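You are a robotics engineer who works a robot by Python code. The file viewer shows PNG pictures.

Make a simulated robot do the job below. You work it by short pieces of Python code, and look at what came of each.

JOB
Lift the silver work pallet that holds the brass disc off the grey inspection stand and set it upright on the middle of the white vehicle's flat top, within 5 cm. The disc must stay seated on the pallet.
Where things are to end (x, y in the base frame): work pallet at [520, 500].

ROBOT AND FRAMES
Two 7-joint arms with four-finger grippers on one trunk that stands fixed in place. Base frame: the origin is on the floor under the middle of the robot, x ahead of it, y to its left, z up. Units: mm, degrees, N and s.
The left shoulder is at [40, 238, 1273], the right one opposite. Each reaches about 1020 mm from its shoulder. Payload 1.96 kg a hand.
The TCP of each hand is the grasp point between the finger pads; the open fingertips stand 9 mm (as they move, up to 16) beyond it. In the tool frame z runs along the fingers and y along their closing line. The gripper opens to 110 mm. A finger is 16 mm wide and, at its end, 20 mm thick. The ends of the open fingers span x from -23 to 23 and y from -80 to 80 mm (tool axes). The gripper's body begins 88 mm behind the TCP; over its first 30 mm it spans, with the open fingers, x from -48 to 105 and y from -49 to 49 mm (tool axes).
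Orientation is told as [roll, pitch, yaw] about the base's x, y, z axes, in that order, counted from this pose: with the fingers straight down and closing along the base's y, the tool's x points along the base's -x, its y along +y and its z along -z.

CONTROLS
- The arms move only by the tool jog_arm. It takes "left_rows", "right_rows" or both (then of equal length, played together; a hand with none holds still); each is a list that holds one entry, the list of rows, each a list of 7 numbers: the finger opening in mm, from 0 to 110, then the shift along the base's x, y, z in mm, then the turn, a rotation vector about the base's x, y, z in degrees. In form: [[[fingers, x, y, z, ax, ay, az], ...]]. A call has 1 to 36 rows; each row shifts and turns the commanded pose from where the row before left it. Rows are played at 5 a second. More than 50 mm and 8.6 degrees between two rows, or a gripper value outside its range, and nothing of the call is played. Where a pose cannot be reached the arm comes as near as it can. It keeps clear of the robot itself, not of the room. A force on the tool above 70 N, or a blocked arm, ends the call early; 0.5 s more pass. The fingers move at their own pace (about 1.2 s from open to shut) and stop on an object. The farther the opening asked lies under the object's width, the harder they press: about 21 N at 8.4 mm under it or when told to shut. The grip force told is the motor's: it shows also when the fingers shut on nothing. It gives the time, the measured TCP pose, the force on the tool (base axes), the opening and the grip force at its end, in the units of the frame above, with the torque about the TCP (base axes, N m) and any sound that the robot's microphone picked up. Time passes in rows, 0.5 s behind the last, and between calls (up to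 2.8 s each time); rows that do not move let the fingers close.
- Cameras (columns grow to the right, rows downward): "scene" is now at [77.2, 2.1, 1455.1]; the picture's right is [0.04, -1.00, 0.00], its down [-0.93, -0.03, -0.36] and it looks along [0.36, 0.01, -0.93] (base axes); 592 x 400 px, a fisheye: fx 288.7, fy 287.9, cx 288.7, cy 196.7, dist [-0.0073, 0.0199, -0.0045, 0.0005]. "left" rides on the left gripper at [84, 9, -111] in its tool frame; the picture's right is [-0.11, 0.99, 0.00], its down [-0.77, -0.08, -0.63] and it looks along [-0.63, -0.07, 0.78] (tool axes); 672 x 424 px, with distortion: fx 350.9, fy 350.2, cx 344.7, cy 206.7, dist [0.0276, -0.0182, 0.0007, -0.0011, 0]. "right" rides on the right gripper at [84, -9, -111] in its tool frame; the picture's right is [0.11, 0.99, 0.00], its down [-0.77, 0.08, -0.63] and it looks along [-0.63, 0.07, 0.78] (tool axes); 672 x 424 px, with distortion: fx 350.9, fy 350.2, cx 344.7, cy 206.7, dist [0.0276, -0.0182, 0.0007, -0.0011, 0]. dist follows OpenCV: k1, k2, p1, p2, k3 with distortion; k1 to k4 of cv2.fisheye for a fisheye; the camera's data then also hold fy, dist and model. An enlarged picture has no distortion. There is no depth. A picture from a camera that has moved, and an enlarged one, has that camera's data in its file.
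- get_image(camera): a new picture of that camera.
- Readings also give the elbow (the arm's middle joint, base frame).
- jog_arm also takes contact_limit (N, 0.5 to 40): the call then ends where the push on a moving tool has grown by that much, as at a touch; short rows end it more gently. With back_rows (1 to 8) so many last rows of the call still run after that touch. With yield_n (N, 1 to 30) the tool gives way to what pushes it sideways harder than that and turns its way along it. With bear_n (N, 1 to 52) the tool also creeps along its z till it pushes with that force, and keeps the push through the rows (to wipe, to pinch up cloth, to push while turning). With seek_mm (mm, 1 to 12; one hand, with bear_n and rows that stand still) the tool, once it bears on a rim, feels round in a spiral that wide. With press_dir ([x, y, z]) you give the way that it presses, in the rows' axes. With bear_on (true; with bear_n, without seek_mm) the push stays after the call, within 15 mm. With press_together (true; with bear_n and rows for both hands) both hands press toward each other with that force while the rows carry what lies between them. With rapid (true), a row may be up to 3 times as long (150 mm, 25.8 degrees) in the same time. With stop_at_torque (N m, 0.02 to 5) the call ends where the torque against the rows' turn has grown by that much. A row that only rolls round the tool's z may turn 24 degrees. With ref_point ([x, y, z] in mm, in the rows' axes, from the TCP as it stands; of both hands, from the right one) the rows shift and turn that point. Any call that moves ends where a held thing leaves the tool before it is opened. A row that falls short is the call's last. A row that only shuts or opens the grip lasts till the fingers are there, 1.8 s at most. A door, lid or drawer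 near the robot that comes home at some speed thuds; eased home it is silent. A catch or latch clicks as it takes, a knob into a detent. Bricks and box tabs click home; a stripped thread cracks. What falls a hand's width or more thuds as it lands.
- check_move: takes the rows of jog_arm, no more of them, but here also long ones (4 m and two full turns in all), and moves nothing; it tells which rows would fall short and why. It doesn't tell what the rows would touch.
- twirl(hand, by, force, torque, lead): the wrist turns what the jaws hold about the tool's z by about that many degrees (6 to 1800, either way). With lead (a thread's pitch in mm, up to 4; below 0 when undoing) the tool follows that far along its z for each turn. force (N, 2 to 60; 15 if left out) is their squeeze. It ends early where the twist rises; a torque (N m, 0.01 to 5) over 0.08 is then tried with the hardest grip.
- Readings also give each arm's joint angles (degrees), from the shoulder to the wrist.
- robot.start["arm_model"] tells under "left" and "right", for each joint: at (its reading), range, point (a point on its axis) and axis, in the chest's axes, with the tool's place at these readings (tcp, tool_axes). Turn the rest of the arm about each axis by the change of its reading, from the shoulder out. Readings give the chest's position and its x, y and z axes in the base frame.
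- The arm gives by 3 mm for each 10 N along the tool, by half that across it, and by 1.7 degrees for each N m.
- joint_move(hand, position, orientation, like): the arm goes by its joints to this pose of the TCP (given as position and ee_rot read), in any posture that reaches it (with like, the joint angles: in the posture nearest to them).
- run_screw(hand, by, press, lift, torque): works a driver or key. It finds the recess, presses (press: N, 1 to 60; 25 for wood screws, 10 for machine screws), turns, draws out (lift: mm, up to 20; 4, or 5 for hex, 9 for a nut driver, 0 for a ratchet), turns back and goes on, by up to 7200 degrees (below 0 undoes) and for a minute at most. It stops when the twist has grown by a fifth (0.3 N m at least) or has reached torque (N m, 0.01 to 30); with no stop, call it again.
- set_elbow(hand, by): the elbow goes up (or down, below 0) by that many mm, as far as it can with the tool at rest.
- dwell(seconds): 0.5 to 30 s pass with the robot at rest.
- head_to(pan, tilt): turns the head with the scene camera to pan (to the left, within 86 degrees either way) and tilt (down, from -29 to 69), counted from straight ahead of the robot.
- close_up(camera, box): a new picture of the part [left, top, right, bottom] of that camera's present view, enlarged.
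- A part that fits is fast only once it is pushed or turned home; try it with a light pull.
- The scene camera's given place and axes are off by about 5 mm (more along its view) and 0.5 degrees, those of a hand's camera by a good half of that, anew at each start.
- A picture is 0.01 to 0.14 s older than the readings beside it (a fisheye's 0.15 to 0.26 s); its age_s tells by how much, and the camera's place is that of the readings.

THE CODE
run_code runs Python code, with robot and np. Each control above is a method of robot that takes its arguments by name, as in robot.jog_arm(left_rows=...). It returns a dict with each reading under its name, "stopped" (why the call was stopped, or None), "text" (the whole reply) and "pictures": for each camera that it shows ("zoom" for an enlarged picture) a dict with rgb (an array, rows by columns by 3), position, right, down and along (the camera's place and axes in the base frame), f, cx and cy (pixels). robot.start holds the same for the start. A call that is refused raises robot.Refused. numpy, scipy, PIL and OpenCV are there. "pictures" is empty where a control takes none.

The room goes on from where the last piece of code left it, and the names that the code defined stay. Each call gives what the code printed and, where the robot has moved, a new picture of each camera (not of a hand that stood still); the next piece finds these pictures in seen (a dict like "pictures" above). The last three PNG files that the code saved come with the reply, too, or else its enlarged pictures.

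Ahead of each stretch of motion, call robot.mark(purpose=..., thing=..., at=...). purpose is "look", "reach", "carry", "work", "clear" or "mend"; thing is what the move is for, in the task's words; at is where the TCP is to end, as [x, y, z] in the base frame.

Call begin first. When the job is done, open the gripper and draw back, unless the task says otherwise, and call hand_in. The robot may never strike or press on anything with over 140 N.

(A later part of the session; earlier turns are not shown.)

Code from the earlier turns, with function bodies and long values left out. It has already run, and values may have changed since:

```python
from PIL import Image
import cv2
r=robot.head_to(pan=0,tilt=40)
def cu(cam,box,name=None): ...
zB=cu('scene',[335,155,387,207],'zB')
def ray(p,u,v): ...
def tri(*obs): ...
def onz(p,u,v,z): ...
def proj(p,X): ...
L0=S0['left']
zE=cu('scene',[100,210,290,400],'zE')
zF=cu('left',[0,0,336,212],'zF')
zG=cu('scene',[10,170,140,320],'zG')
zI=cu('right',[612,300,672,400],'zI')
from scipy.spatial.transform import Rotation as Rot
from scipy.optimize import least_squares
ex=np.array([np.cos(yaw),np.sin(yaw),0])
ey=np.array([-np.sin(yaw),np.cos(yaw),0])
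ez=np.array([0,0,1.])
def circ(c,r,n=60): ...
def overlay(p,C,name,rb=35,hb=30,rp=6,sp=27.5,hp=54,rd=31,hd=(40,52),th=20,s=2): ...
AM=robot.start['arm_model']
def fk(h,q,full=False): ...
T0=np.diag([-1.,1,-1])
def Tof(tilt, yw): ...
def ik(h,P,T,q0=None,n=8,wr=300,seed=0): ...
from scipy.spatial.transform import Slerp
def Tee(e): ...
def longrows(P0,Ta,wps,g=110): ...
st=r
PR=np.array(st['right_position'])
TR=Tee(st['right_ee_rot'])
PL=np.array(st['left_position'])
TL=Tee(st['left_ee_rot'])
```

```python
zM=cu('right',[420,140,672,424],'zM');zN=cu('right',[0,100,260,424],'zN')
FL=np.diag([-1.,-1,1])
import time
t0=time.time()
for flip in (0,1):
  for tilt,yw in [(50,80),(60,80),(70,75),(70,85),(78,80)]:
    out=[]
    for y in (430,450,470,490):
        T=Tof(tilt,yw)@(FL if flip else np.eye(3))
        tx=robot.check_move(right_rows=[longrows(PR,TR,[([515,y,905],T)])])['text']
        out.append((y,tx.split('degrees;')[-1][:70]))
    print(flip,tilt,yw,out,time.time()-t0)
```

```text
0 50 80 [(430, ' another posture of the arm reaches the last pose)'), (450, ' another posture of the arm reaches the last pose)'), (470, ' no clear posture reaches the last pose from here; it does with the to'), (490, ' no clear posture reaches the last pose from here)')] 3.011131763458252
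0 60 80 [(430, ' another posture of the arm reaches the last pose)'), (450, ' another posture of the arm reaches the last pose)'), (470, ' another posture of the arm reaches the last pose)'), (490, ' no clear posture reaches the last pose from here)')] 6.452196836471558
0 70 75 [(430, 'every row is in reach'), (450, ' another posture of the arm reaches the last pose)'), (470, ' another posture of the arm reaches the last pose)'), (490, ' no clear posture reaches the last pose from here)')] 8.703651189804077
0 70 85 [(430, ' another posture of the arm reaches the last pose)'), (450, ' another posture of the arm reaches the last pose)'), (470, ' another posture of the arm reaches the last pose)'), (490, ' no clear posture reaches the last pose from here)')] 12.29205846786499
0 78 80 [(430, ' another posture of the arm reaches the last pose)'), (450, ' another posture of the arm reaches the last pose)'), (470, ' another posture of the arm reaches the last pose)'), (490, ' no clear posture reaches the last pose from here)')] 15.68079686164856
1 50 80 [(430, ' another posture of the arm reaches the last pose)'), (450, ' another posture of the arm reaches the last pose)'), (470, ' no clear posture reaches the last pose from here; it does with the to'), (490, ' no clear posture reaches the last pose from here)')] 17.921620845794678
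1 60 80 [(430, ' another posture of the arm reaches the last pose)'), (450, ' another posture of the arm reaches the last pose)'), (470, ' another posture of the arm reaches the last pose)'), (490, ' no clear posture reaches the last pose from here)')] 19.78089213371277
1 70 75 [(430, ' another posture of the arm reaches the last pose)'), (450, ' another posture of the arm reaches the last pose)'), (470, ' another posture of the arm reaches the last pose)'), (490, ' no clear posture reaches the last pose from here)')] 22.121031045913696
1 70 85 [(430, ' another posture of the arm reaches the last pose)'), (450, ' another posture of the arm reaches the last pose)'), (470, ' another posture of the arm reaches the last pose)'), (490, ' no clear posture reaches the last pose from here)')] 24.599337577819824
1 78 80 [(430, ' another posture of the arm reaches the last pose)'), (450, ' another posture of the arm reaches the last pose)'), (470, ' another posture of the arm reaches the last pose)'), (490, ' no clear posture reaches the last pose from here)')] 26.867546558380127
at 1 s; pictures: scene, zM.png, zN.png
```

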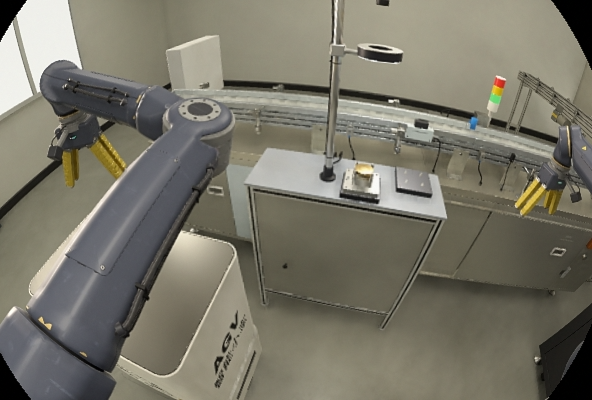

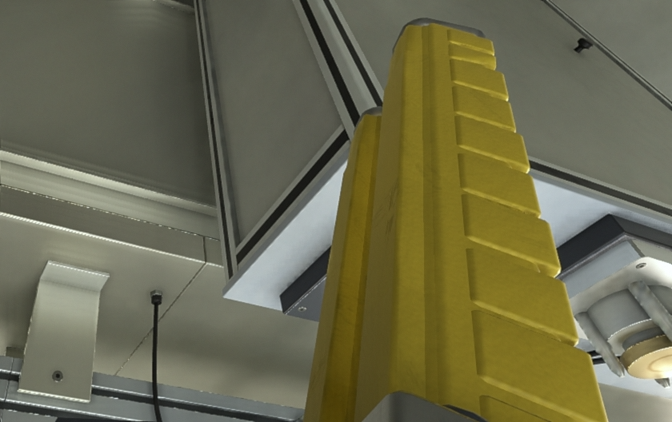

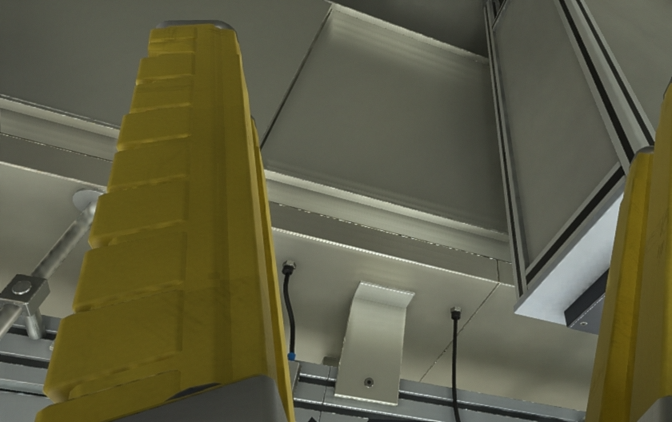

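```python
def ontool(p,u,v,P,T,x):
    o,d=ray(p,u,v);o=T.T@(o-P);d=T.T@d;return (o+d*(x-o[0])/d[0]).round(1)
print('+y finger side face',[ontool(zM,u,v,PR,TR,23).tolist() for u,v in [(407,26),(398,200),(390,385),(423,26),(426,395),(448,28),(476,405),(492,40),(552,225),(590,352)]])
print('+y inner far edge',[ontool(zM,u,v,PR,TR,8).tolist() for u,v in [(394,48),(381,130),(370,270),(358,400)]])
print('+y 2nd finger',[ontool(zM,u,v,PR,TR,-22).tolist() for u,v in [(356,125),(332,270),(307,415)]])
print('-y finger',[ontool(zN,u,v,PR,TR,23).tolist() for u,v in [(234,30),(250,200),(270,370),(150,30),(90,240),(45,395)]])
def allik(h,P,T,n=30):
    rg=np.array(AM[h]['range']);lo,hi=rg[:,0]+1,rg[:,1]-1;rs=np.random.RandomState(1);out=[]
    for k in range(n):
        s=rs.uniform(lo,hi);s[:4]=[55,10,-80,60]
        def f(q):
            p,t=fk(h,q);return np.r_[p-P,1500*Rot.from_matrix(t@T.T).as_rotvec(),0.05*(q[2]+80)]
        o=least_squares(f,s,bounds=(lo,hi),max_nfev=60)
        if np.linalg.norm(o.fun[:6])<1 and not any(np.abs(o.x-q).max()<10 for q in out): out.append(o.x)
    return [q.round(0).tolist() for q in out]
for tilt in (60,70):
  for P,yw in [([740,-230,1010],-15.4),([878,-247,943],-15.4),([740,-210,990],-10),([650,0,990],20),([570,250,970],50),([515,470,905],75)]:
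    print(tilt,P,allik('right',np.array(P,float),Tof(tilt,yw)@FL,n=10))
```

```text
+y finger side face [[23.0, 60.4, 3.2], [23.0, 36.0, -55.2], [23.0, 24.1, -84.2], [23.0, 65.0, 4.0], [23.0, 28.1, -85.1], [23.0, 71.7, 4.2], [23.0, 33.8, -86.0], [23.0, 81.4, 0.1], [23.0, 60.6, -58.2], [23.0, 52.8, -79.0]]
+y inner far edge [[8.0, 68.3, 17.0], [8.0, 51.3, -20.3], [8.0, 35.9, -58.4], [8.0, 27.0, -80.0]]
+y 2nd finger [[-22.0, 67.5, 16.6], [-22.0, 44.3, -38.6], [-22.0, 30.5, -71.0]]
-y finger [[23.0, -63.6, 4.9], [23.0, -39.1, -55.7], [23.0, -27.2, -83.9], [23.0, -83.3, 0.5], [23.0, -59.4, -66.0], [23.0, -51.6, -87.9]]
60 [740, -230, 1010] [[44.0, 27.0, -45.0, 105.0, 31.0, -104.0, -90.0], [65.0, 37.0, -77.0, 105.0, 42.0, -101.0, -66.0], [57.0, 35.0, -66.0, 105.0, 155.0, 102.0, 44.0]]
60 [878, -247, 943] [[67.0, 26.0, -80.0, 70.0, 30.0, -69.0, -80.0], [96.0, 15.0, -145.0, 70.0, -163.0, 52.0, 113.0], [56.0, 23.0, -58.0, 70.0, 163.0, 71.0, 46.0], [61.0, 25.0, -69.0, 70.0, 27.0, -71.0, -87.0]]
60 [740, -210, 990] [[56.0, 35.0, -68.0, 105.0, 35.0, -95.0, -77.0], [52.0, 33.0, -62.0, 105.0, 156.0, 96.0, 41.0], [65.0, 37.0, -80.0, 105.0, 38.0, -93.0, -69.0], [47.0, 31.0, -54.0, 105.0, 32.0, -96.0, -87.0]]
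60 [650, 0, 990] [[56.0, 25.0, -75.0, 115.0, 34.0, -86.0, -90.0], [53.0, 25.0, -71.0, 115.0, 163.0, 87.0, 36.0], [65.0, 27.0, -86.0, 115.0, 34.0, -84.0, -80.0]]
60 [570, 250, 970] [[56.0, 5.0, -80.0, 101.0, 34.0, -66.0, -113.0], [108.0, -18.0, -144.0, 101.0, 163.0, 52.0, 134.0], [71.0, 5.0, -97.0, 101.0, 31.0, -60.0, -94.0]]
60 [515, 470, 905] [[53.0, -21.0, -80.0, 60.0, -145.0, 36.0, -5.0], [53.0, -21.0, -80.0, 60.0, 54.0, -36.0, -167.0]]
70 [740, -230, 1010] [[39.0, 27.0, -45.0, 106.0, 15.0, -94.0, -91.0], [62.0, 37.0, -80.0, 106.0, 28.0, -100.0, -61.0], [54.0, 35.0, -68.0, 106.0, 143.0, 99.0, 49.0]]
70 [878, -247, 943] [[63.0, 26.0, -80.0, 71.0, 14.0, -69.0, -72.0], [63.0, 26.0, -80.0, 71.0, 157.0, 69.0, 71.0], [57.0, 24.0, -67.0, 71.0, 10.0, -67.0, -81.0]]
70 [740, -210, 990] [[54.0, 35.0, -71.0, 105.0, 20.0, -91.0, -72.0], [49.0, 33.0, -63.0, 105.0, 145.0, 90.0, 47.0], [60.0, 37.0, -80.0, 105.0, 148.0, 92.0, 60.0], [34.0, 23.0, -39.0, 105.0, 10.0, -85.0, -103.0]]
70 [650, 0, 990] [[56.0, 27.0, -80.0, 115.0, 17.0, -80.0, -83.0], [56.0, 27.0, -80.0, 115.0, 152.0, 80.0, 51.0]]
70 [570, 250, 970] [[52.0, 6.0, -80.0, 101.0, 18.0, -56.0, -111.0], [65.0, 7.0, -96.0, 101.0, 163.0, 56.0, 61.0]]
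70 [515, 470, 905] [[41.0, -21.0, -66.0, 60.0, 53.0, -31.0, 171.0], [49.0, -19.0, -80.0, 60.0, -143.0, 22.0, -3.0], [50.0, -19.0, -81.0, 60.0, 48.0, -22.0, -171.0], [68.0, -21.0, -111.0, 60.0, 163.0, 13.0, 92.0], [56.0, -18.0, -92.0, 60.0, 37.0, -16.0, -150.0]]
at 1 s; pictures: none, as the robot has not moved
```

```python
tilt=68
def dirv(t,y): return Tof(t,y)[:,2]
G=np.array([878,-247,944.])
hd=np.array([np.cos(np.radians(29.6)),np.sin(np.radians(29.6)),0])
PRE=G-110*hd+np.array([0,0,45])
for P,yw in [(PRE,29.6),(G,29.6),([780,-200,985],40),([650,0,985],60),([560,250,960],75),([515,475,905],78)]:
    print(np.round(P),yw,allik('right',np.array(P,float),Tof(tilt,yw)@FL,n=14))
Tg=Tof(tilt,29.6)@FL
print(np.degrees(Rot.from_matrix(Tg@TR.T).as_rotvec()))
w=[(PRE,Tg),(G,Tg),(G+[0,0,40],Tg),([780,-200,985],Tof(tilt,40)@FL),([650,0,985],Tof(tilt,60)@FL),([560,250,960],Tof(tilt,75)@FL),([518,450,930],Tof(tilt,78)@FL),([515,470,905],Tof(tilt,78)@FL),([515,480,905],Tof(tilt,78)@FL),([515,490,905],Tof(tilt,78)@FL)]
print(robot.check_move(right_rows=[longrows(PR,TR,w)])['text'])
```

```text
[ 782. -301.  989.] 29.6 [[32.0, 26.0, -8.0, 88.0, 73.0, -61.0, 171.0], [64.0, 53.0, -80.0, 88.0, -134.0, 14.0, 23.0], [64.0, 53.0, -80.0, 88.0, 53.0, -14.0, -150.0], [80.0, 52.0, -105.0, 88.0, 163.0, 8.0, 100.0], [70.0, 53.0, -89.0, 88.0, 39.0, -10.0, -134.0]]
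[ 878. -247.  944.] 29.6 [[61.0, 35.0, -72.0, 63.0, 90.0, -15.0, 165.0], [74.0, 36.0, -99.0, 63.0, -163.0, -1.0, 70.0], [74.0, 36.0, -100.0, 63.0, 34.0, 2.0, -128.0], [67.0, 36.0, -84.0, 63.0, 97.0, -8.0, 163.0], [69.0, 36.0, -89.0, 63.0, -80.0, 5.0, -23.0], [65.0, 36.0, -80.0, 63.0, -91.0, 10.0, -20.0]]
[ 780 -200  985] 40 [[39.0, 32.0, -31.0, 87.0, 79.0, -49.0, 171.0], [70.0, 46.0, -89.0, 87.0, -120.0, 10.0, 12.0], [66.0, 46.0, -82.0, 87.0, 72.0, -14.0, -171.0], [80.0, 45.0, -105.0, 87.0, 163.0, 4.0, 100.0], [65.0, 46.0, -80.0, 87.0, -114.0, 15.0, 0.0], [71.0, 46.0, -91.0, 87.0, 62.0, -9.0, -159.0]]
[650   0 985] 60 [[27.0, 8.0, -18.0, 103.0, 78.0, -79.0, 171.0], [61.0, 37.0, -80.0, 103.0, -132.0, 23.0, 7.0], [61.0, 37.0, -80.0, 103.0, 60.0, -23.0, -161.0], [82.0, 36.0, -110.0, 103.0, 163.0, 12.0, 92.0], [72.0, 37.0, -95.0, 103.0, 38.0, -15.0, -137.0]]
[560 250 960] 75 [[32.0, -3.0, -43.0, 94.0, 67.0, -65.0, 171.0], [57.0, 10.0, -80.0, 94.0, -138.0, 31.0, 1.0], [57.0, 10.0, -80.0, 94.0, 57.0, -31.0, -163.0], [80.0, 8.0, -113.0, 94.0, 163.0, 16.0, 93.0], [72.0, 10.0, -101.0, 94.0, 26.0, -17.0, -122.0], [75.0, 9.0, -106.0, 94.0, 12.0, -16.0, -106.0]]
[515 475 905] 78 [[47.0, -21.0, -74.0, 57.0, 62.0, -28.0, 171.0], [52.0, -20.0, -82.0, 57.0, -130.0, 23.0, -12.0], [57.0, -20.0, -90.0, 57.0, 58.0, -17.0, -171.0], [56.0, -20.0, -89.0, 57.0, -131.0, 18.0, -2.0], [61.0, -20.0, -98.0, 57.0, 50.0, -12.0, -157.0]]
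[  86.09788256   22.62891492 -127.62158654]
right hand would fall short: row 1, 2, 3, 4, 5, 6, 7, 8, 9, 10 (row 1: joint 5, 7 at its end (1 is at the shoulder); short by 278.0 mm and 90.0 degrees; no clear posture reaches the last pose from here)
at 1 s; pictures: scene
```

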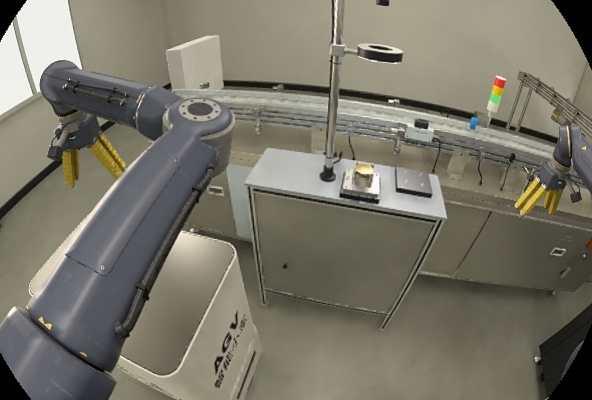

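```python
def ik3(h,P,T,q0,q3):
    rg=np.array(AM[h]['range']);lo,hi=rg[:,0]+1,rg[:,1]-1
    def f(q):
        p,t=fk(h,q);return np.r_[p-P,1500*Rot.from_matrix(t@T.T).as_rotvec(),0.5*(q[2]-q3)]
    return least_squares(f,q0,bounds=(lo,hi)).x
tilt=70
Tg=Tof(tilt,29.6)@FL
PRE=G-105*hd+np.array([0,0,42])
q0=np.array(AM['right']['at']);q1=ik3('right',PRE,Tg,[60,50,-72,88,-134,20,15],-70);print(q1.round(0))
for s in np.linspace(0,1,11):
    p,t,pts=fk('right',q0+(q1-q0)*s,True);print(round(s,1),p.round(0),t[:,2].round(2),'cam',(p+t@[95,-9,-111]).round(0),'wrist',pts[5].round(0))
app=[]
for s in np.linspace(0,1,9)[1:]:
    p,t=fk('right',q0+(q1-q0)*s);app.append((PR+(PRE-PR)*s,t))
rest=[(G,Tg),(G+[0,0,40],Tg),([780,-200,985],Tof(tilt,40)@FL),([650,0,985],Tof(tilt,60)@FL),([560,250,960],Tof(tilt,75)@FL),([518,450,930],Tof(tilt,78)@FL),([515,470,905],Tof(tilt,78)@FL),([515,480,905],Tof(tilt,78)@FL),([515,490,905],Tof(tilt,78)@FL)]
print(robot.check_move(right_rows=[longrows(PR,TR,app+rest)])['text'])
```

```text
[  57.   51.  -70.   87. -128.   15.   12.]
0.0 [ 560. -723. 1061.] [ 0.  0. -1.] cam [ 464. -732. 1172.] wrist [ 560. -723. 1289.]
0.1 [ 597. -711. 1042.] [ 0.09 -0.09 -0.99] cam [ 502. -745. 1149.] wrist [ 577. -692. 1268.]
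0.2 [ 635. -692. 1025.] [ 0.19 -0.14 -0.97] cam [ 551. -748. 1130.] wrist [ 592. -660. 1246.]
0.3 [ 673. -664. 1009.] [ 0.31 -0.16 -0.94] cam [ 606. -736. 1117.] wrist [ 603. -628. 1223.]
0.4 [ 709. -628.  996.] [ 0.43 -0.14 -0.89] cam [ 660. -707. 1110.] wrist [ 612. -596. 1199.]
0.5 [ 740. -584.  985.] [ 0.54 -0.09 -0.84] cam [ 709. -661. 1106.] wrist [ 617. -564. 1176.]
0.6 [ 766. -534.  978.] [ 0.64 -0.01 -0.77] cam [ 745. -601. 1106.] wrist [ 619. -531. 1152.]
0.7 [ 784. -478.  973.] [ 0.73  0.09 -0.68] cam [ 764. -532. 1108.] wrist [ 619. -499. 1129.]
0.8 [ 794. -418.  973.] [ 0.78  0.21 -0.58] cam [ 766. -460. 1111.] wrist [ 615. -467. 1106.]
0.9 [ 795. -358.  977.] [ 0.81  0.34 -0.47] cam [ 750. -390. 1113.] wrist [ 609. -435. 1084.]
1.0 [ 787. -299.  986.] [ 0.82  0.46 -0.34] cam [ 720. -327. 1113.] wrist [ 601. -405. 1064.]
right hand would fall short: row 17 (row 17: the arm would meet the robot's body; short by 5.0 mm and 0.0 degrees; no clear posture reaches the last pose from here)
at 1 s; pictures: scene
```

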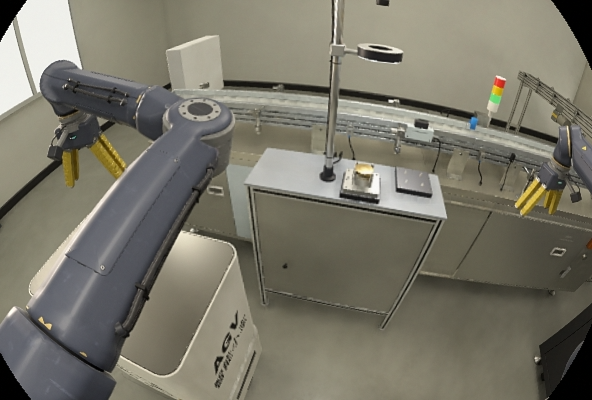

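```python
def mkrows(P0,Ta,poses,g):
    rows=longrows(P0,Ta,poses)
    gs=np.broadcast_to(g,len(rows))
    for r_,gg in zip(rows,gs): r_[0]=float(gg)
    a=np.array(rows);print('rows',len(rows),'max step',np.linalg.norm(a[:,1:4],axis=1).max().round(1),np.linalg.norm(a[:,4:],axis=1).max().round(1))
    return rows
def ease(n,k=4):
    v=np.minimum(1,np.minimum((np.arange(n)+1)/(k+1),(n-np.arange(n))/(k+1)));return np.cumsum(v)/v.sum()
poses=[]
for s in ease(30):
    p,t=fk('right',q0+(q1-q0)*s);poses.append((0.5*(PR+(PRE-PR)*s)+0.5*p+np.array([0,0,20*np.sin(np.pi*s)]),t))
poses[-1]=(PRE,Tg)
rows=mkrows(PR,TR,poses,110)
ck=robot.check_move(right_rows=[rows])['text'];print(ck)
if 'every row' in ck:
    robot.mark(purpose='reach',thing='silver work pallet',at=PRE.round().tolist())
    st=robot.jog_arm(right_rows=[rows]);print(st['text']);CP,CT=PRE.copy(),Tg.copy()
```

```text
rows 30 max step 20.8 8.7
every row is in reach
Traceback (most recent call last):
  File "code15", line 17, in <module>
    st=robot.jog_arm(right_rows=[rows]);print(st['text']);CP,CT=PRE.copy(),Tg.copy()
Refused: row 5 steps farther than a row can; nothing moved
at 1 s; pictures: scene
```

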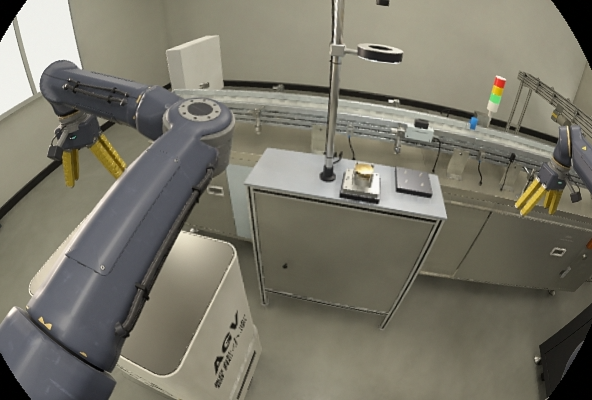

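```python
poses=[]
for s in ease(32):
    p,t=fk('right',q0+(q1-q0)*s);poses.append((0.5*(PR+(PRE-PR)*s)+0.5*p+np.array([0,0,20*np.sin(np.pi*s)]),t))
poses[-1]=(PRE,Tg)
rows=mkrows(PR,TR,poses,110)
ck=robot.check_move(right_rows=[rows])['text'];print(ck)
if 'every row' in ck:
    robot.mark(purpose='reach',thing='silver work pallet',at=PRE.round().tolist())
    st=robot.jog_arm(right_rows=[rows]);print(st['text']);CP,CT=PRE.copy(),Tg.copy()
print(PRE)
```

```text
rows 32 max step 19.3 8.1
every row is in reach
time_s: 8.0
left_position: [572.0, 447.4, 1170.0]
left_ee_rot: [0.0, -0.1, 9.9]
left_contact_force: [0.2, -0.2, -0.1]
left_torque: [0.01, 0.0, 0.01]
left_finger_gap: 109.9
left_gripper_force: 0.1
left_joint angles: [92.9, -18.0, 75.0, 94.9, 36.4, 133.7, 62.6]
left_elbow: [474.8, 134.2, 1303.7]
right_position: [786.7, -298.9, 986.7]
right_ee_rot: [0.6, 70.1, -150.1]
right_contact_force: [-0.4, 0.8, -0.9]
right_torque: [0.04, -0.01, 0.0]
right_finger_gap: 109.8
right_gripper_force: 0.1
right_joint angles: [63.9, 52.4, -81.1, 86.9, -143.7, 10.5, 34.6]
right_elbow: [308.2, -568.9, 1147.8]
right joints allow a turn about the tool's z of: [250.0, -230.0]
chest position: [-0.2, 0.1, 1272.5]
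chest axes: [[1.0, 0.0, 0.0], [0.0, 1.0, 0.0], [0.0, 0.0, 1.0]]
head pan, tilt: [0.0, 40.1]
[ 786.7030324  -298.86389599  986.        ]
at 8 s; pictures: scene, right
```

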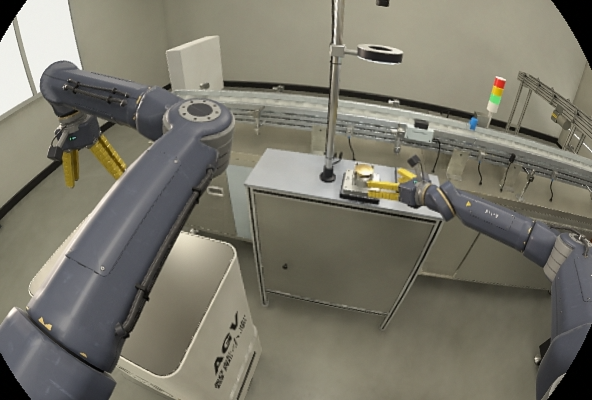

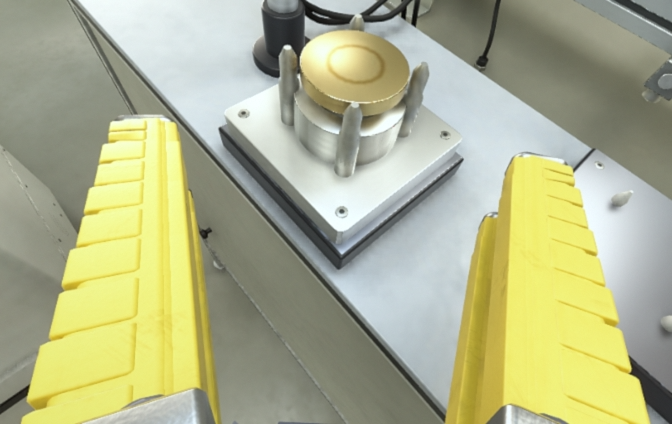

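```python
R1=seen['right']
zP=cu('right',[205,5,485,275]);
Image.fromarray(cv2.resize(zP['rgb'],None,fx=2,fy=2,interpolation=cv2.INTER_CUBIC)).save('zP.png')
zQ=cu('right',[265,5,445,185]);
Image.fromarray(cv2.resize(zQ['rgb'],None,fx=2,fy=2,interpolation=cv2.INTER_CUBIC)).save('zQ.png')
zS=cu('scene',[335,140,445,230],'zS')
```

```text
at 8 s; pictures: zP.png, zQ.png, zS.png
```

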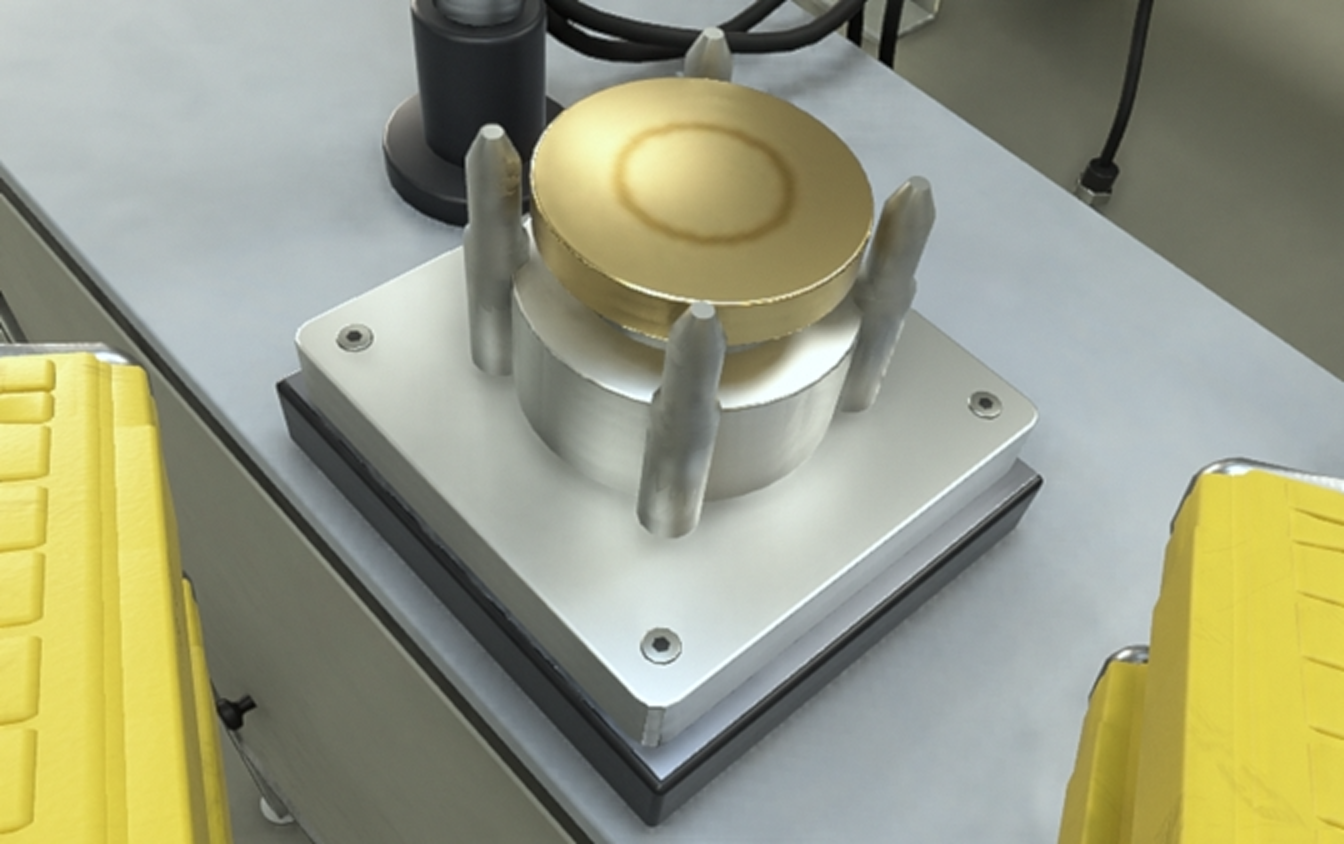

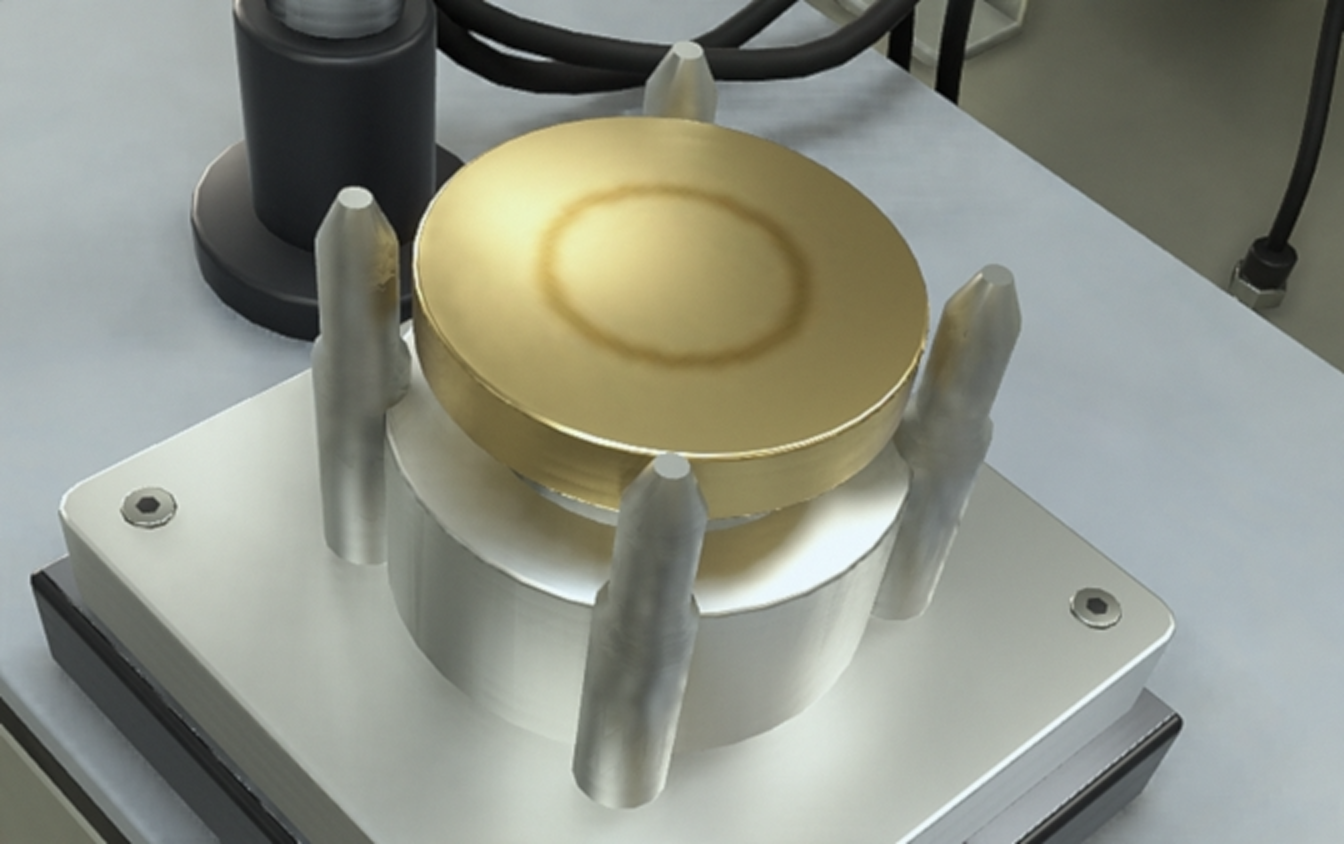

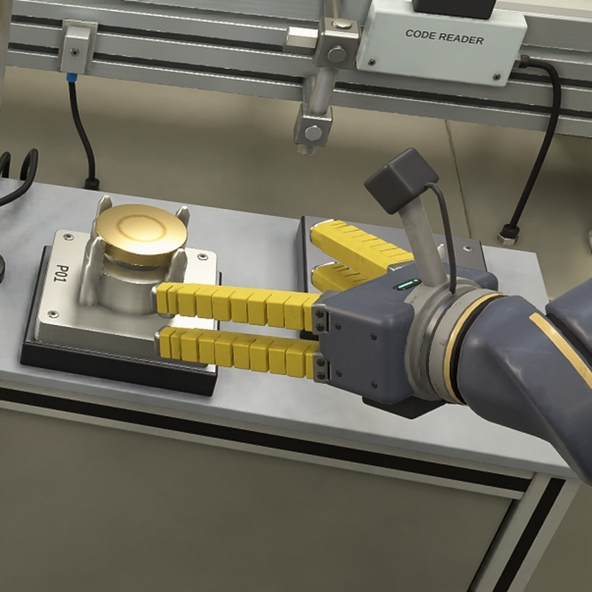

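```python
h2=lambda u,v:((u+.5)/2-.5,(v+.5)/2-.5)
# (kind,a,b): a=+1 far, b=+1 left
obs=[(zP,'h','s',-1,1,*h2(354,337)),(zP,'h','s',-1,-1,*h2(661,645)),(zP,'h','s',1,-1,*h2(985,404)),
(zQ,'h','p',-1,1,*h2(354,198)),(zQ,'h','p',-1,-1,*h2(671,466)),(zQ,'h','p',1,-1,*h2(996,274)),(zQ,'h','p',1,1,*h2(686,50)),
(zI,'h','s',-1,-1,584,81),(zI,'h','p',1,-1,530.5,395.5),
(zB,'s','s',1,1,195,216),(zB,'s','s',1,-1,420,250),(zB,'s','s',-1,-1,412,385),(zB,'s','s',-1,1,169,346),(zB,'s','p',1,-1,390,167),(zB,'s','p',1,1,259,148),(zB,'s','p',-1,-1,385,238)]
def fit(obs):
    def f(x):
        C=x[:3];yw=np.radians(x[3]);e1=np.array([np.cos(yw),np.sin(yw),0]);e2=np.array([-np.sin(yw),np.cos(yw),0]);res=[]
        for p,c,k,a,b,u,v in obs:
            X=C+(x[4]*(a*e1+b*e2) if k=='s' else x[5]*(a*e1+b*e2)+x[6]*ez)
            e=x[7:13] if c=='h' else x[13:19]
            M=np.array([p['right'],p['down'],p['along']]);q=Rot.from_rotvec(np.radians(e[3:])).apply(M@(X-p['position'])-e[:3])
            o,d=ray(p,u,v);d=M@d
            res+=list(np.cross(q,d)/(0.3 if np.linalg.norm(q)<350 else 0.8))
        return np.r_[res,x[7:10]/2,x[10:13]/.25,x[13:16]/4,x[16:19]/.4]
    o=least_squares(f,np.r_[878,-247,916,-15.4,50,27.5,54,np.zeros(12)]);print(o.x.round(2),o.cost);return o.x
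x=fit(obs)
for z in (914,916,918):
    P=np.array([onz(zP,*h2(u,v),z) for u,v in [(354,337),(661,645),(985,404)]]);print(z,(P[0]+P[2])/2,np.linalg.norm(P[0]-P[1]),np.linalg.norm(P[2]-P[1]))
```

```text
[ 8.7462e+02 -2.5434e+02  9.2243e+02 -1.5840e+01  4.9850e+01  2.7460e+01
  5.4150e+01  1.0000e-01  6.1000e-01  3.2000e-01  1.0000e-01 -0.0000e+00
  4.0000e-02  8.1000e-01 -3.7000e-01 -1.0100e+00 -2.1000e-01 -2.5000e-01
 -1.4000e-01] 1.11622037788083
914 [ 883.4  -249.95  914.  ] 105.05336739010323 104.90233553167438
916 [ 881.65 -250.8   916.  ] 103.91328115308458 103.88580268737395
918 [ 879.85 -251.6   918.  ] 102.86933459491223 102.71830411372656
at 8 s; pictures: none, as the robot has not moved
```

```python
C=np.array([874.9,-254.0,922.0]);HY=29.4;tilt=75
hd=np.array([np.cos(np.radians(HY)),np.sin(np.radians(HY)),0])
G=C+4*hd+[0,0,29.5];Tg=Tof(tilt,HY)@FL
def line(P0,Ta,P1,Tb,n,k=3):
    sl=Slerp([0,1],Rot.from_matrix([Ta,Tb]));return [(P0+(np.array(P1)-P0)*s,sl(min(s,1)).as_matrix()) for s in ease(n,k)]
rest=[(G,Tg),(G+[0,0,40],Tg),([780,-200,990],Tof(tilt,40)@FL),([650,0,985],Tof(tilt,60)@FL),([560,250,960],Tof(tilt,75)@FL),([518,470,930],Tof(tilt,78)@FL),([515,480,908],Tof(tilt,78)@FL),([515,495,908],Tof(tilt,78)@FL)]
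print(robot.check_move(right_rows=[longrows(CP,CT,rest)])['text'])
rows=mkrows(CP,CT,line(CP,CT,G,Tg,10,4),110)
ck=robot.check_move(right_rows=[rows])['text'];print(ck)
if 'every row' in ck:
    robot.mark(purpose='reach',thing='silver work pallet',at=G.round().tolist())
    st=robot.jog_arm(right_rows=[rows]);print(st['text']);CP,CT=G.copy(),Tg.copy()
    zS2=cu('scene',[335,145,415,215],'zS2')
print(G)
```

```text
right hand would fall short: row 8 (row 8: the arm would meet the robot's body; short by 10.0 mm and 0.0 degrees; no clear posture reaches the last pose from here)
rows 10 max step 18.1 0.8
every row is in reach
time_s: 10.4
left_position: [572.0, 447.3, 1170.0]
left_ee_rot: [0.1, -0.1, 9.9]
left_contact_force: [-0.1, 0.6, 0.0]
left_torque: [-0.01, -0.02, -0.02]
left_finger_gap: 109.9
left_gripper_force: 0.1
left_joint angles: [92.9, -18.0, 75.0, 94.9, 36.4, 133.7, 62.6]
left_elbow: [474.8, 134.2, 1303.7]
right_position: [877.7, -251.6, 952.1]
right_ee_rot: [-0.7, 75.1, -151.1]
right_contact_force: [0.0, -0.8, -0.5]
right_torque: [-0.01, 0.01, 0.0]
right_finger_gap: 109.8
right_gripper_force: 0.1
right_joint angles: [66.3, 37.0, -86.7, 62.5, -136.0, -5.1, 35.9]
right_elbow: [380.6, -479.6, 1126.5]
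right joints allow a turn about the tool's z of: [160.0, -230.0]
chest position: [-0.2, 0.1, 1272.5]
chest axes: [[1.0, 0.0, 0.0], [0.0, 1.0, 0.0], [0.0, 0.0, 1.0]]
head pan, tilt: [0.0, 40.1]
[ 878.38485524 -252.03638499  951.5       ]
at 10 s; pictures: scene, right, zS2.png
```

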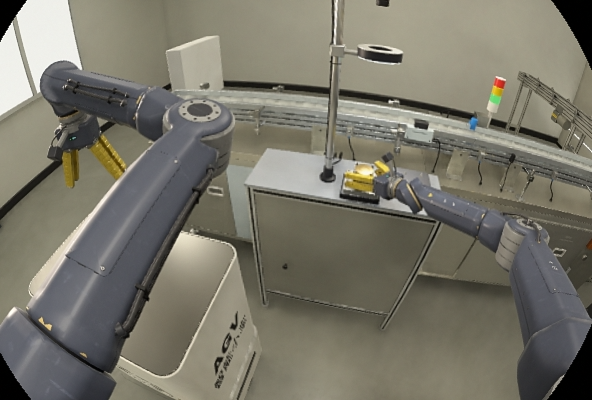

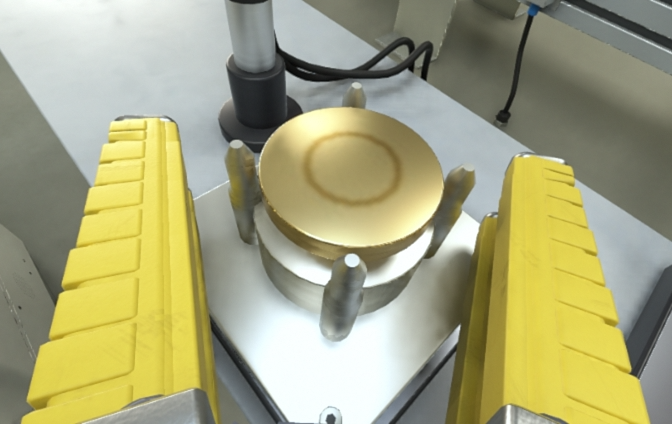

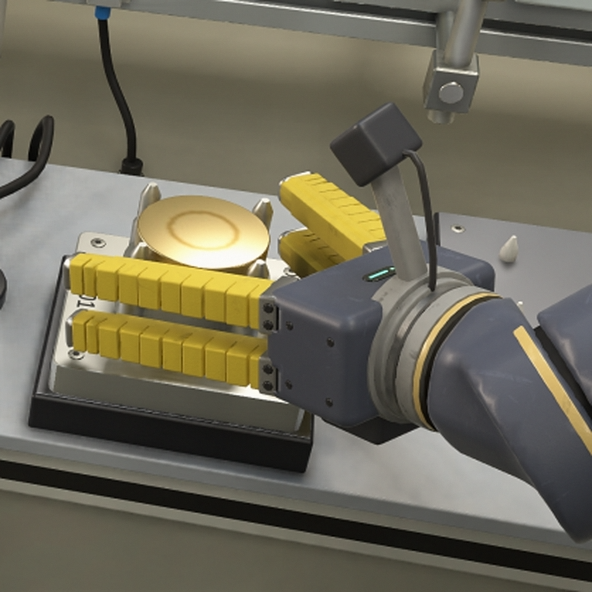

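```python
R2=seen['right']
obs2=obs+[(R2,'h','p',-1,1,236,144),(R2,'h','p',-1,-1,352,260.5),(R2,'h','p',1,-1,467.5,169),(R2,'h','p',1,1,357,85.5),(R2,'h','s',-1,-1,330.5,417.5)]
x=fit(obs2)
P=np.array(st['right_position']);T=Tee(st['right_ee_rot'])
for a,b in [(-1,1),(1,-1),(-1,-1)]:
    print([(T.T@(x[:3]+27.5*(a*ex+b*ey)+hh*ez-P)).round(1) for hh in (0,22,47)])
print(T.T@(x[:3]-P))
```

```text
[ 8.7526e+02 -2.5358e+02  9.2127e+02 -1.5770e+01  4.9900e+01  2.7510e+01
  5.4300e+01  2.1000e-01 -2.4000e-01  9.1000e-01  2.9000e-01  8.0000e-02
  1.9000e-01  5.5000e-01 -1.8000e-01 -1.1600e+00 -1.9000e-01 -2.1000e-01
 -1.2000e-01] 5.4413395575949
[array([-30.7, -38.3,   4.9]), array([ -9.5, -38.3,  -0.7]), array([ 14.7, -38.4,  -7.1])]
[array([-30.5,  39.5,   4.9]), array([-9.2, 39.4, -0.7]), array([14.9, 39.4, -7.2])]
[array([-40.6,   0.6, -32.7]), array([-19.3,   0.6, -38.3]), array([  4.8,   0.5, -44.7])]
[-30.59329333   0.6175527    4.92917495]
at 10 s; pictures: none, as the robot has not moved
```

```python
robot.mark(purpose='reach',thing='silver work pallet',at=G.round().tolist())
st=robot.jog_arm(right_rows=[[[0,0,0,0,0,0,0]]])
def show(st): print({k:v for k,v in st.items() if k.startswith('right') or k in('stopped','time_s')}, [l for l in st['text'].split('\n') if 'sound' in l or 'hear' in l])
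show(st)
zS3=cu('scene',[335,145,415,215],'zS3')
```

```text
{'stopped': None, 'time_s': 11.7, 'right_position': [877.1, -251.0, 950.5], 'right_ee_rot': [0.3, 75.2, -150.1], 'right_contact_force': [3.5, -0.9, -0.2], 'right_mean force': [1.55, -0.4, 0.03], 'right_torque': [0.04, 0.01, 0.03], 'right_finger_gap': 89.5, 'right_gripper_force': 20.4, 'right_joint angles': [66.2, 37.0, -86.5, 62.5, -136.0, -5.1, 35.5], 'right_elbow': [383.1, -474.6, 1123.9], "right joints allow a turn about the tool's z of": [160.0, -230.0]} []
at 12 s; pictures: scene, right, zS3.png
```

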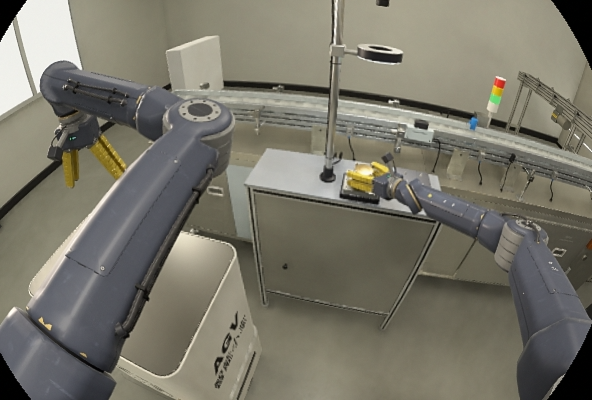

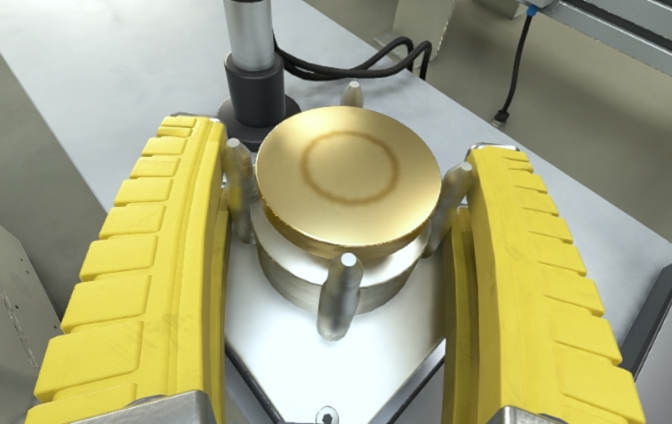

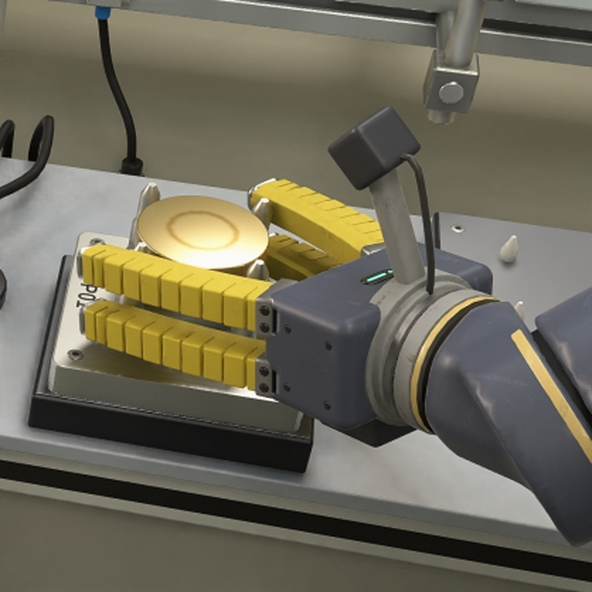

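```python
R3=seen['right']
P1=CP+[0,0,13]
robot.mark(purpose='carry',thing='silver work pallet',at=P1.round().tolist())
rows=mkrows(CP,CT,line(CP,CT,P1,CT,4,2),0)
st=robot.jog_arm(right_rows=[rows]);show(st);CP=P1
zS4=cu('scene',[335,145,415,215],'zS4')
```

```text
rows 4 max step 4.3 0.0
{'stopped': None, 'time_s': 13.0, 'right_position': [878.2, -253.7, 960.7], 'right_ee_rot': [0.0, 74.8, -150.5], 'right_contact_force': [0.4, 0.3, -12.5], 'right_torque': [-0.01, -0.01, -0.01], 'right_finger_gap': 89.5, 'right_gripper_force': 20.2, 'right_joint angles': [67.3, 37.6, -87.2, 63.7, -135.6, -3.8, 35.5], 'right_elbow': [381.2, -483.2, 1131.0], "right joints allow a turn about the tool's z of": [160.0, -230.0]} []
at 13 s; pictures: scene, right, zS4.png
```

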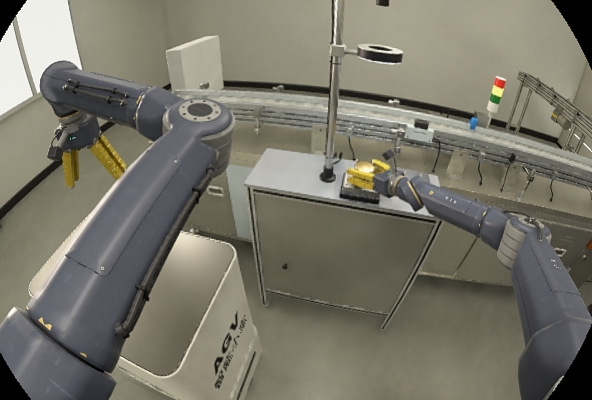

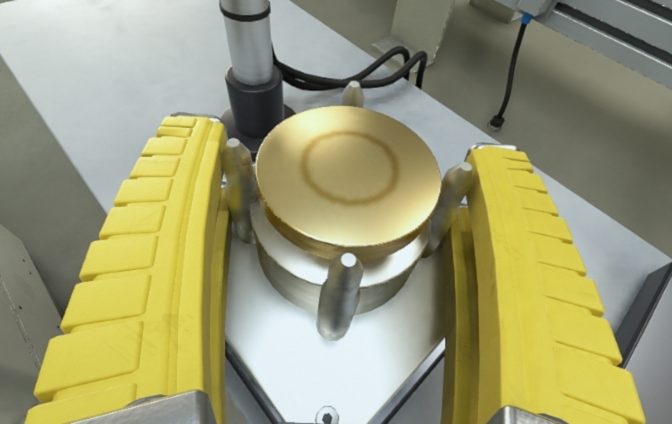

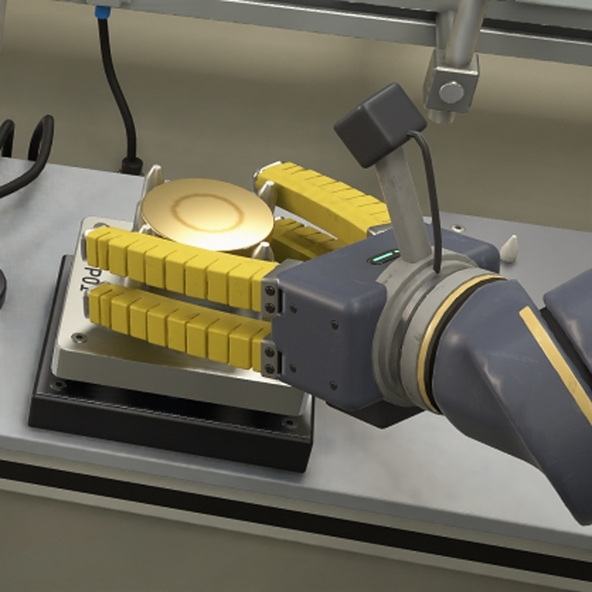

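```python
from scipy.interpolate import PchipInterpolator
def carry(yaws,n=36,k=7):
    W=np.array([CP,CP+[0,0,16],[858,-244,997],[780,-195,1000],[655,0,990],[560,250,968],[520,440,945],[516,480,935]],float)
    d=np.r_[0,np.cumsum(np.linalg.norm(np.diff(W,axis=0),axis=1))]
    sp=PchipInterpolator(d,np.c_[W,yaws])
    return [(v[:3],Tof(tilt,v[3])@FL) for v in sp(ease(n,k)*d[-1])]
def simq(poses,q):
    out=[];q=np.array(q,float)
    for P,T in poses:
        qq=q.copy()
        def f(x):
            p,t=fk('right',x);return np.r_[p-P,1500*Rot.from_matrix(t@T.T).as_rotvec(),0.05*(x-qq)]
        q=least_squares(f,q).x;out.append(q)
    return np.array(out)
for yaws in ([HY,HY,31,38,55,70,77,78],[HY,HY,31,42,62,75,78,78],[HY,HY,30,34,48,65,76,78]):
    ps=carry(yaws);Q=simq(ps,st['right_joint angles']);print(yaws);print(Q[2::3].round(0));print(np.abs(np.diff(Q,axis=0)).max(0).round(1))
    rows=mkrows(CP,CT,ps,0);print(robot.check_move(right_rows=[rows])['text'])
```

```text
[29.4, 29.4, 31, 38, 55, 70, 77, 78]
[[  69.   39.  -87.   67. -136.   -1.   35.]
 [  66.   44.  -82.   79. -140.    5.   33.]
 [  61.   46.  -77.   92. -145.   10.   31.]
 [  58.   44.  -75.  100. -150.   14.   30.]
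 [  56.   38.  -76.  104. -154.   19.   28.]
 [  55.   31.  -77.  105. -157.   23.   27.]
 [  55.   23.  -79.  103. -159.   25.   26.]
 [  55.   13.  -81.   97. -160.   25.   25.]
 [  55.    3.  -84.   89. -159.   23.   24.]
 [  57.   -8.  -87.   76. -156.   18.   24.]
 [  58.  -15.  -91.   65. -150.   12.   25.]
 [  59.  -19.  -94.   59. -147.    8.   26.]]
[2.  3.7 2.2 4.9 2.  2.3 0.9]
rows 36 max step 31.2 2.3
every row is in reach
[29.4, 29.4, 31, 42, 62, 75, 78, 78]
[[  69.   39.  -87.   67. -136.   -1.   35.]
 [  68.   44.  -86.   78. -138.    2.   34.]
 [  70.   47.  -91.   89. -137.   -1.   34.]
 [  69.   45.  -92.   96. -139.    0.   32.]
 [  67.   39.  -91.  100. -142.    4.   30.]
 [  65.   32.  -89.  101. -145.    9.   28.]
 [  63.   24.  -89.   99. -148.   13.   27.]
 [  62.   14.  -89.   95. -151.   15.   26.]
 [  60.    3.  -89.   87. -152.   17.   25.]
 [  59.   -7.  -90.   75. -152.   14.   25.]
 [  59.  -15.  -92.   65. -150.   11.   26.]
 [  59.  -19.  -94.   59. -148.    8.   26.]]
[0.9 3.8 2.5 4.2 1.2 2.3 1. ]
rows 36 max step 31.2 3.7
every row is in reach
[29.4, 29.4, 30, 34, 48, 65, 76, 78]
[[  69.   39.  -87.   67. -136.   -1.   35.]
 [  62.   43.  -75.   81. -145.   10.   32.]
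 [  54.   44.  -67.   95. -156.   19.   32.]
 [  50.   41.  -65.  103. -163.   26.   32.]
 [  48.   36.  -67.  107. -167.   30.   31.]
 [  48.   29.  -69.  108. -170.   34.   29.]
 [  49.   21.  -73.  106. -171.   35.   27.]
 [  50.   12.  -77.  100. -170.   33.   26.]
 [  52.    2.  -80.   90. -167.   29.   25.]
 [  55.   -8.  -85.   77. -160.   21.   25.]
 [  58.  -15.  -91.   65. -153.   12.   26.]
 [  60.  -19.  -94.   59. -149.    8.   28.]]
[3.2 3.5 4.1 5.3 4.  3.9 1.6]
rows 36 max step 31.2 1.9
every row is in reach
at 13 s; pictures: scene
```

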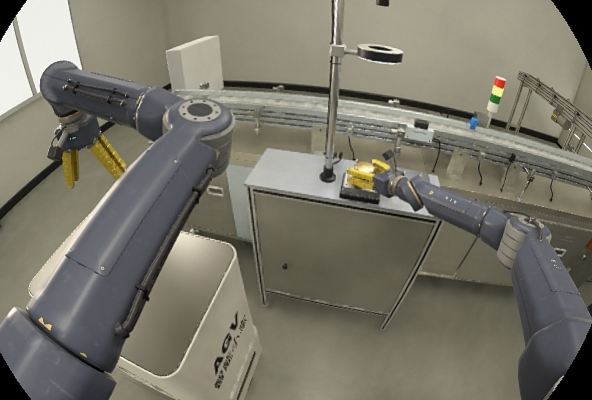

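```python
ps=carry([HY,HY,31,41,61,75,79,80]);print([p[0].round(0).tolist() for p in ps[:6]])
rows=mkrows(CP,CT,ps,0);ck=robot.check_move(right_rows=[rows])['text'];print(ck)
if 'every row' in ck:
    robot.mark(purpose='carry',thing='silver work pallet',at=ps[-1][0].round().tolist())
    st=robot.jog_arm(right_rows=[rows]);show(st);CP,CT=ps[-1]
```

```text
[[878.0, -252.0, 969.0], [878.0, -252.0, 976.0], [876.0, -251.0, 986.0], [863.0, -246.0, 996.0], [847.0, -239.0, 998.0], [827.0, -228.0, 999.0]]
rows 36 max step 31.2 3.4
every row is in reach
{'stopped': None, 'time_s': 20.7, 'right_position': [516.7, 479.2, 935.4], 'right_ee_rot': [0.2, 75.0, -100.2], 'right_contact_force': [1.0, -0.2, -12.4], 'right_torque': [0.02, -0.03, -0.01], 'right_finger_gap': 89.5, 'right_gripper_force': 20.6, 'right_joint angles': [60.9, -18.9, -95.8, 58.4, -135.3, 5.4, 17.0], 'right_elbow': [393.6, -67.1, 1069.2], "right joints allow a turn about the tool's z of": [70.0, -220.0]} []
at 21 s; pictures: scene, right
```

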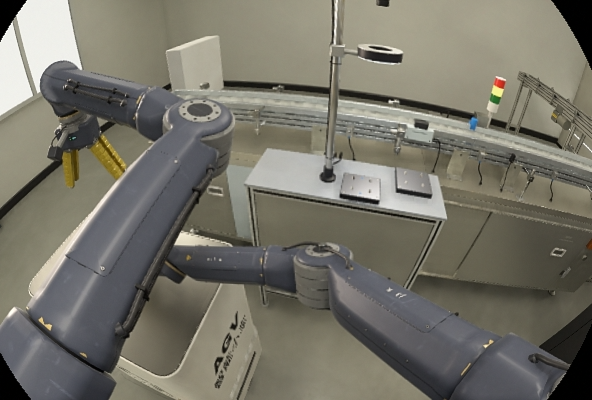

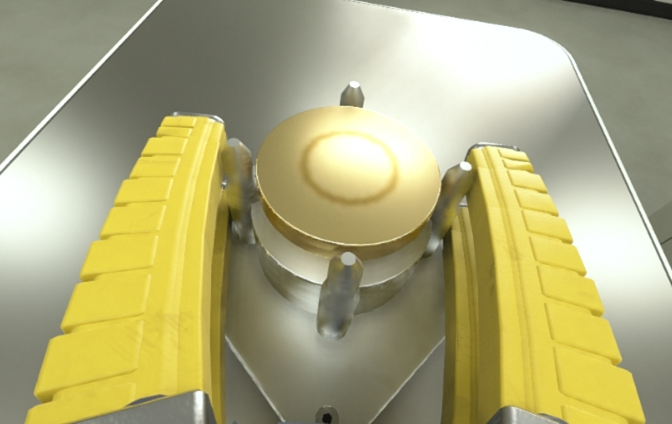

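```python
R4=seen['right'];L1=robot.get_image(camera='left')['pictures']['left'];Image.fromarray(L1['rgb']).save('L1.png')
yv=np.radians(-15.5);e1=np.array([np.cos(yv),np.sin(yv),0]);e2=np.array([-np.sin(yv),np.cos(yv),0]);TG=np.array([520,500,0.])
for z in (850,855,860,865,870):
    a=lambda p,u,v,e:round(float((onz(p,u,v,z)-TG)@e))
    print(z,'far R',a(R4,600,121,e1),a(R4,660,243,e1),'L',a(zF,450,232,e1),a(zF,671,297,e1),'S',a(zE,348,46,e1),'| near R',a(R4,158,0,e1),a(R4,0,166,e1),'S',a(zE,135,402,e1),'| left R',a(R4,450,15,e2),'L',a(L0,586,141,e2),'S',a(zG,440,170,e2),'| right L',a(zF,137,0,e2),'S',a(zE,400,238,e2))
for y in (482,484,486,488):
    print(y,robot.check_move(right_rows=[longrows(CP,CT,[([517,y,915],CT),([517,y,902],CT)],0)])['text'])
```

```text
850 far R 226 227 L 224 223 S 220 | near R -222 -222 S -215 | left R 340 L 323 S 322 | right L -321 S -318
855 far R 220 221 L 222 220 S 217 | near R -216 -216 S -215 | left R 329 L 319 S 315 | right L -318 S -320
860 far R 214 216 L 219 217 S 213 | near R -210 -210 S -216 | left R 317 L 314 S 308 | right L -315 S -322
865 far R 209 210 L 216 215 S 209 | near R -205 -205 S -216 | left R 306 L 310 S 301 | right L -313 S -324
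870 far R 203 204 L 213 212 S 205 | near R -199 -199 S -216 | left R 294 L 305 S 294 | right L -310 S -326
482 every row is in reach
484 every row is in reach
486 right hand would fall short: row 2 (row 2: the arm would meet the robot's body; short by 8.0 mm and 0.0 degrees; no clear posture reaches the last pose from here)
488 right hand would fall short: row 2 (row 2: the arm would meet the robot's body; short by 11.0 mm and 0.0 degrees; no clear posture reaches the last pose from here)
at 21 s; pictures: scene, L1.png
```

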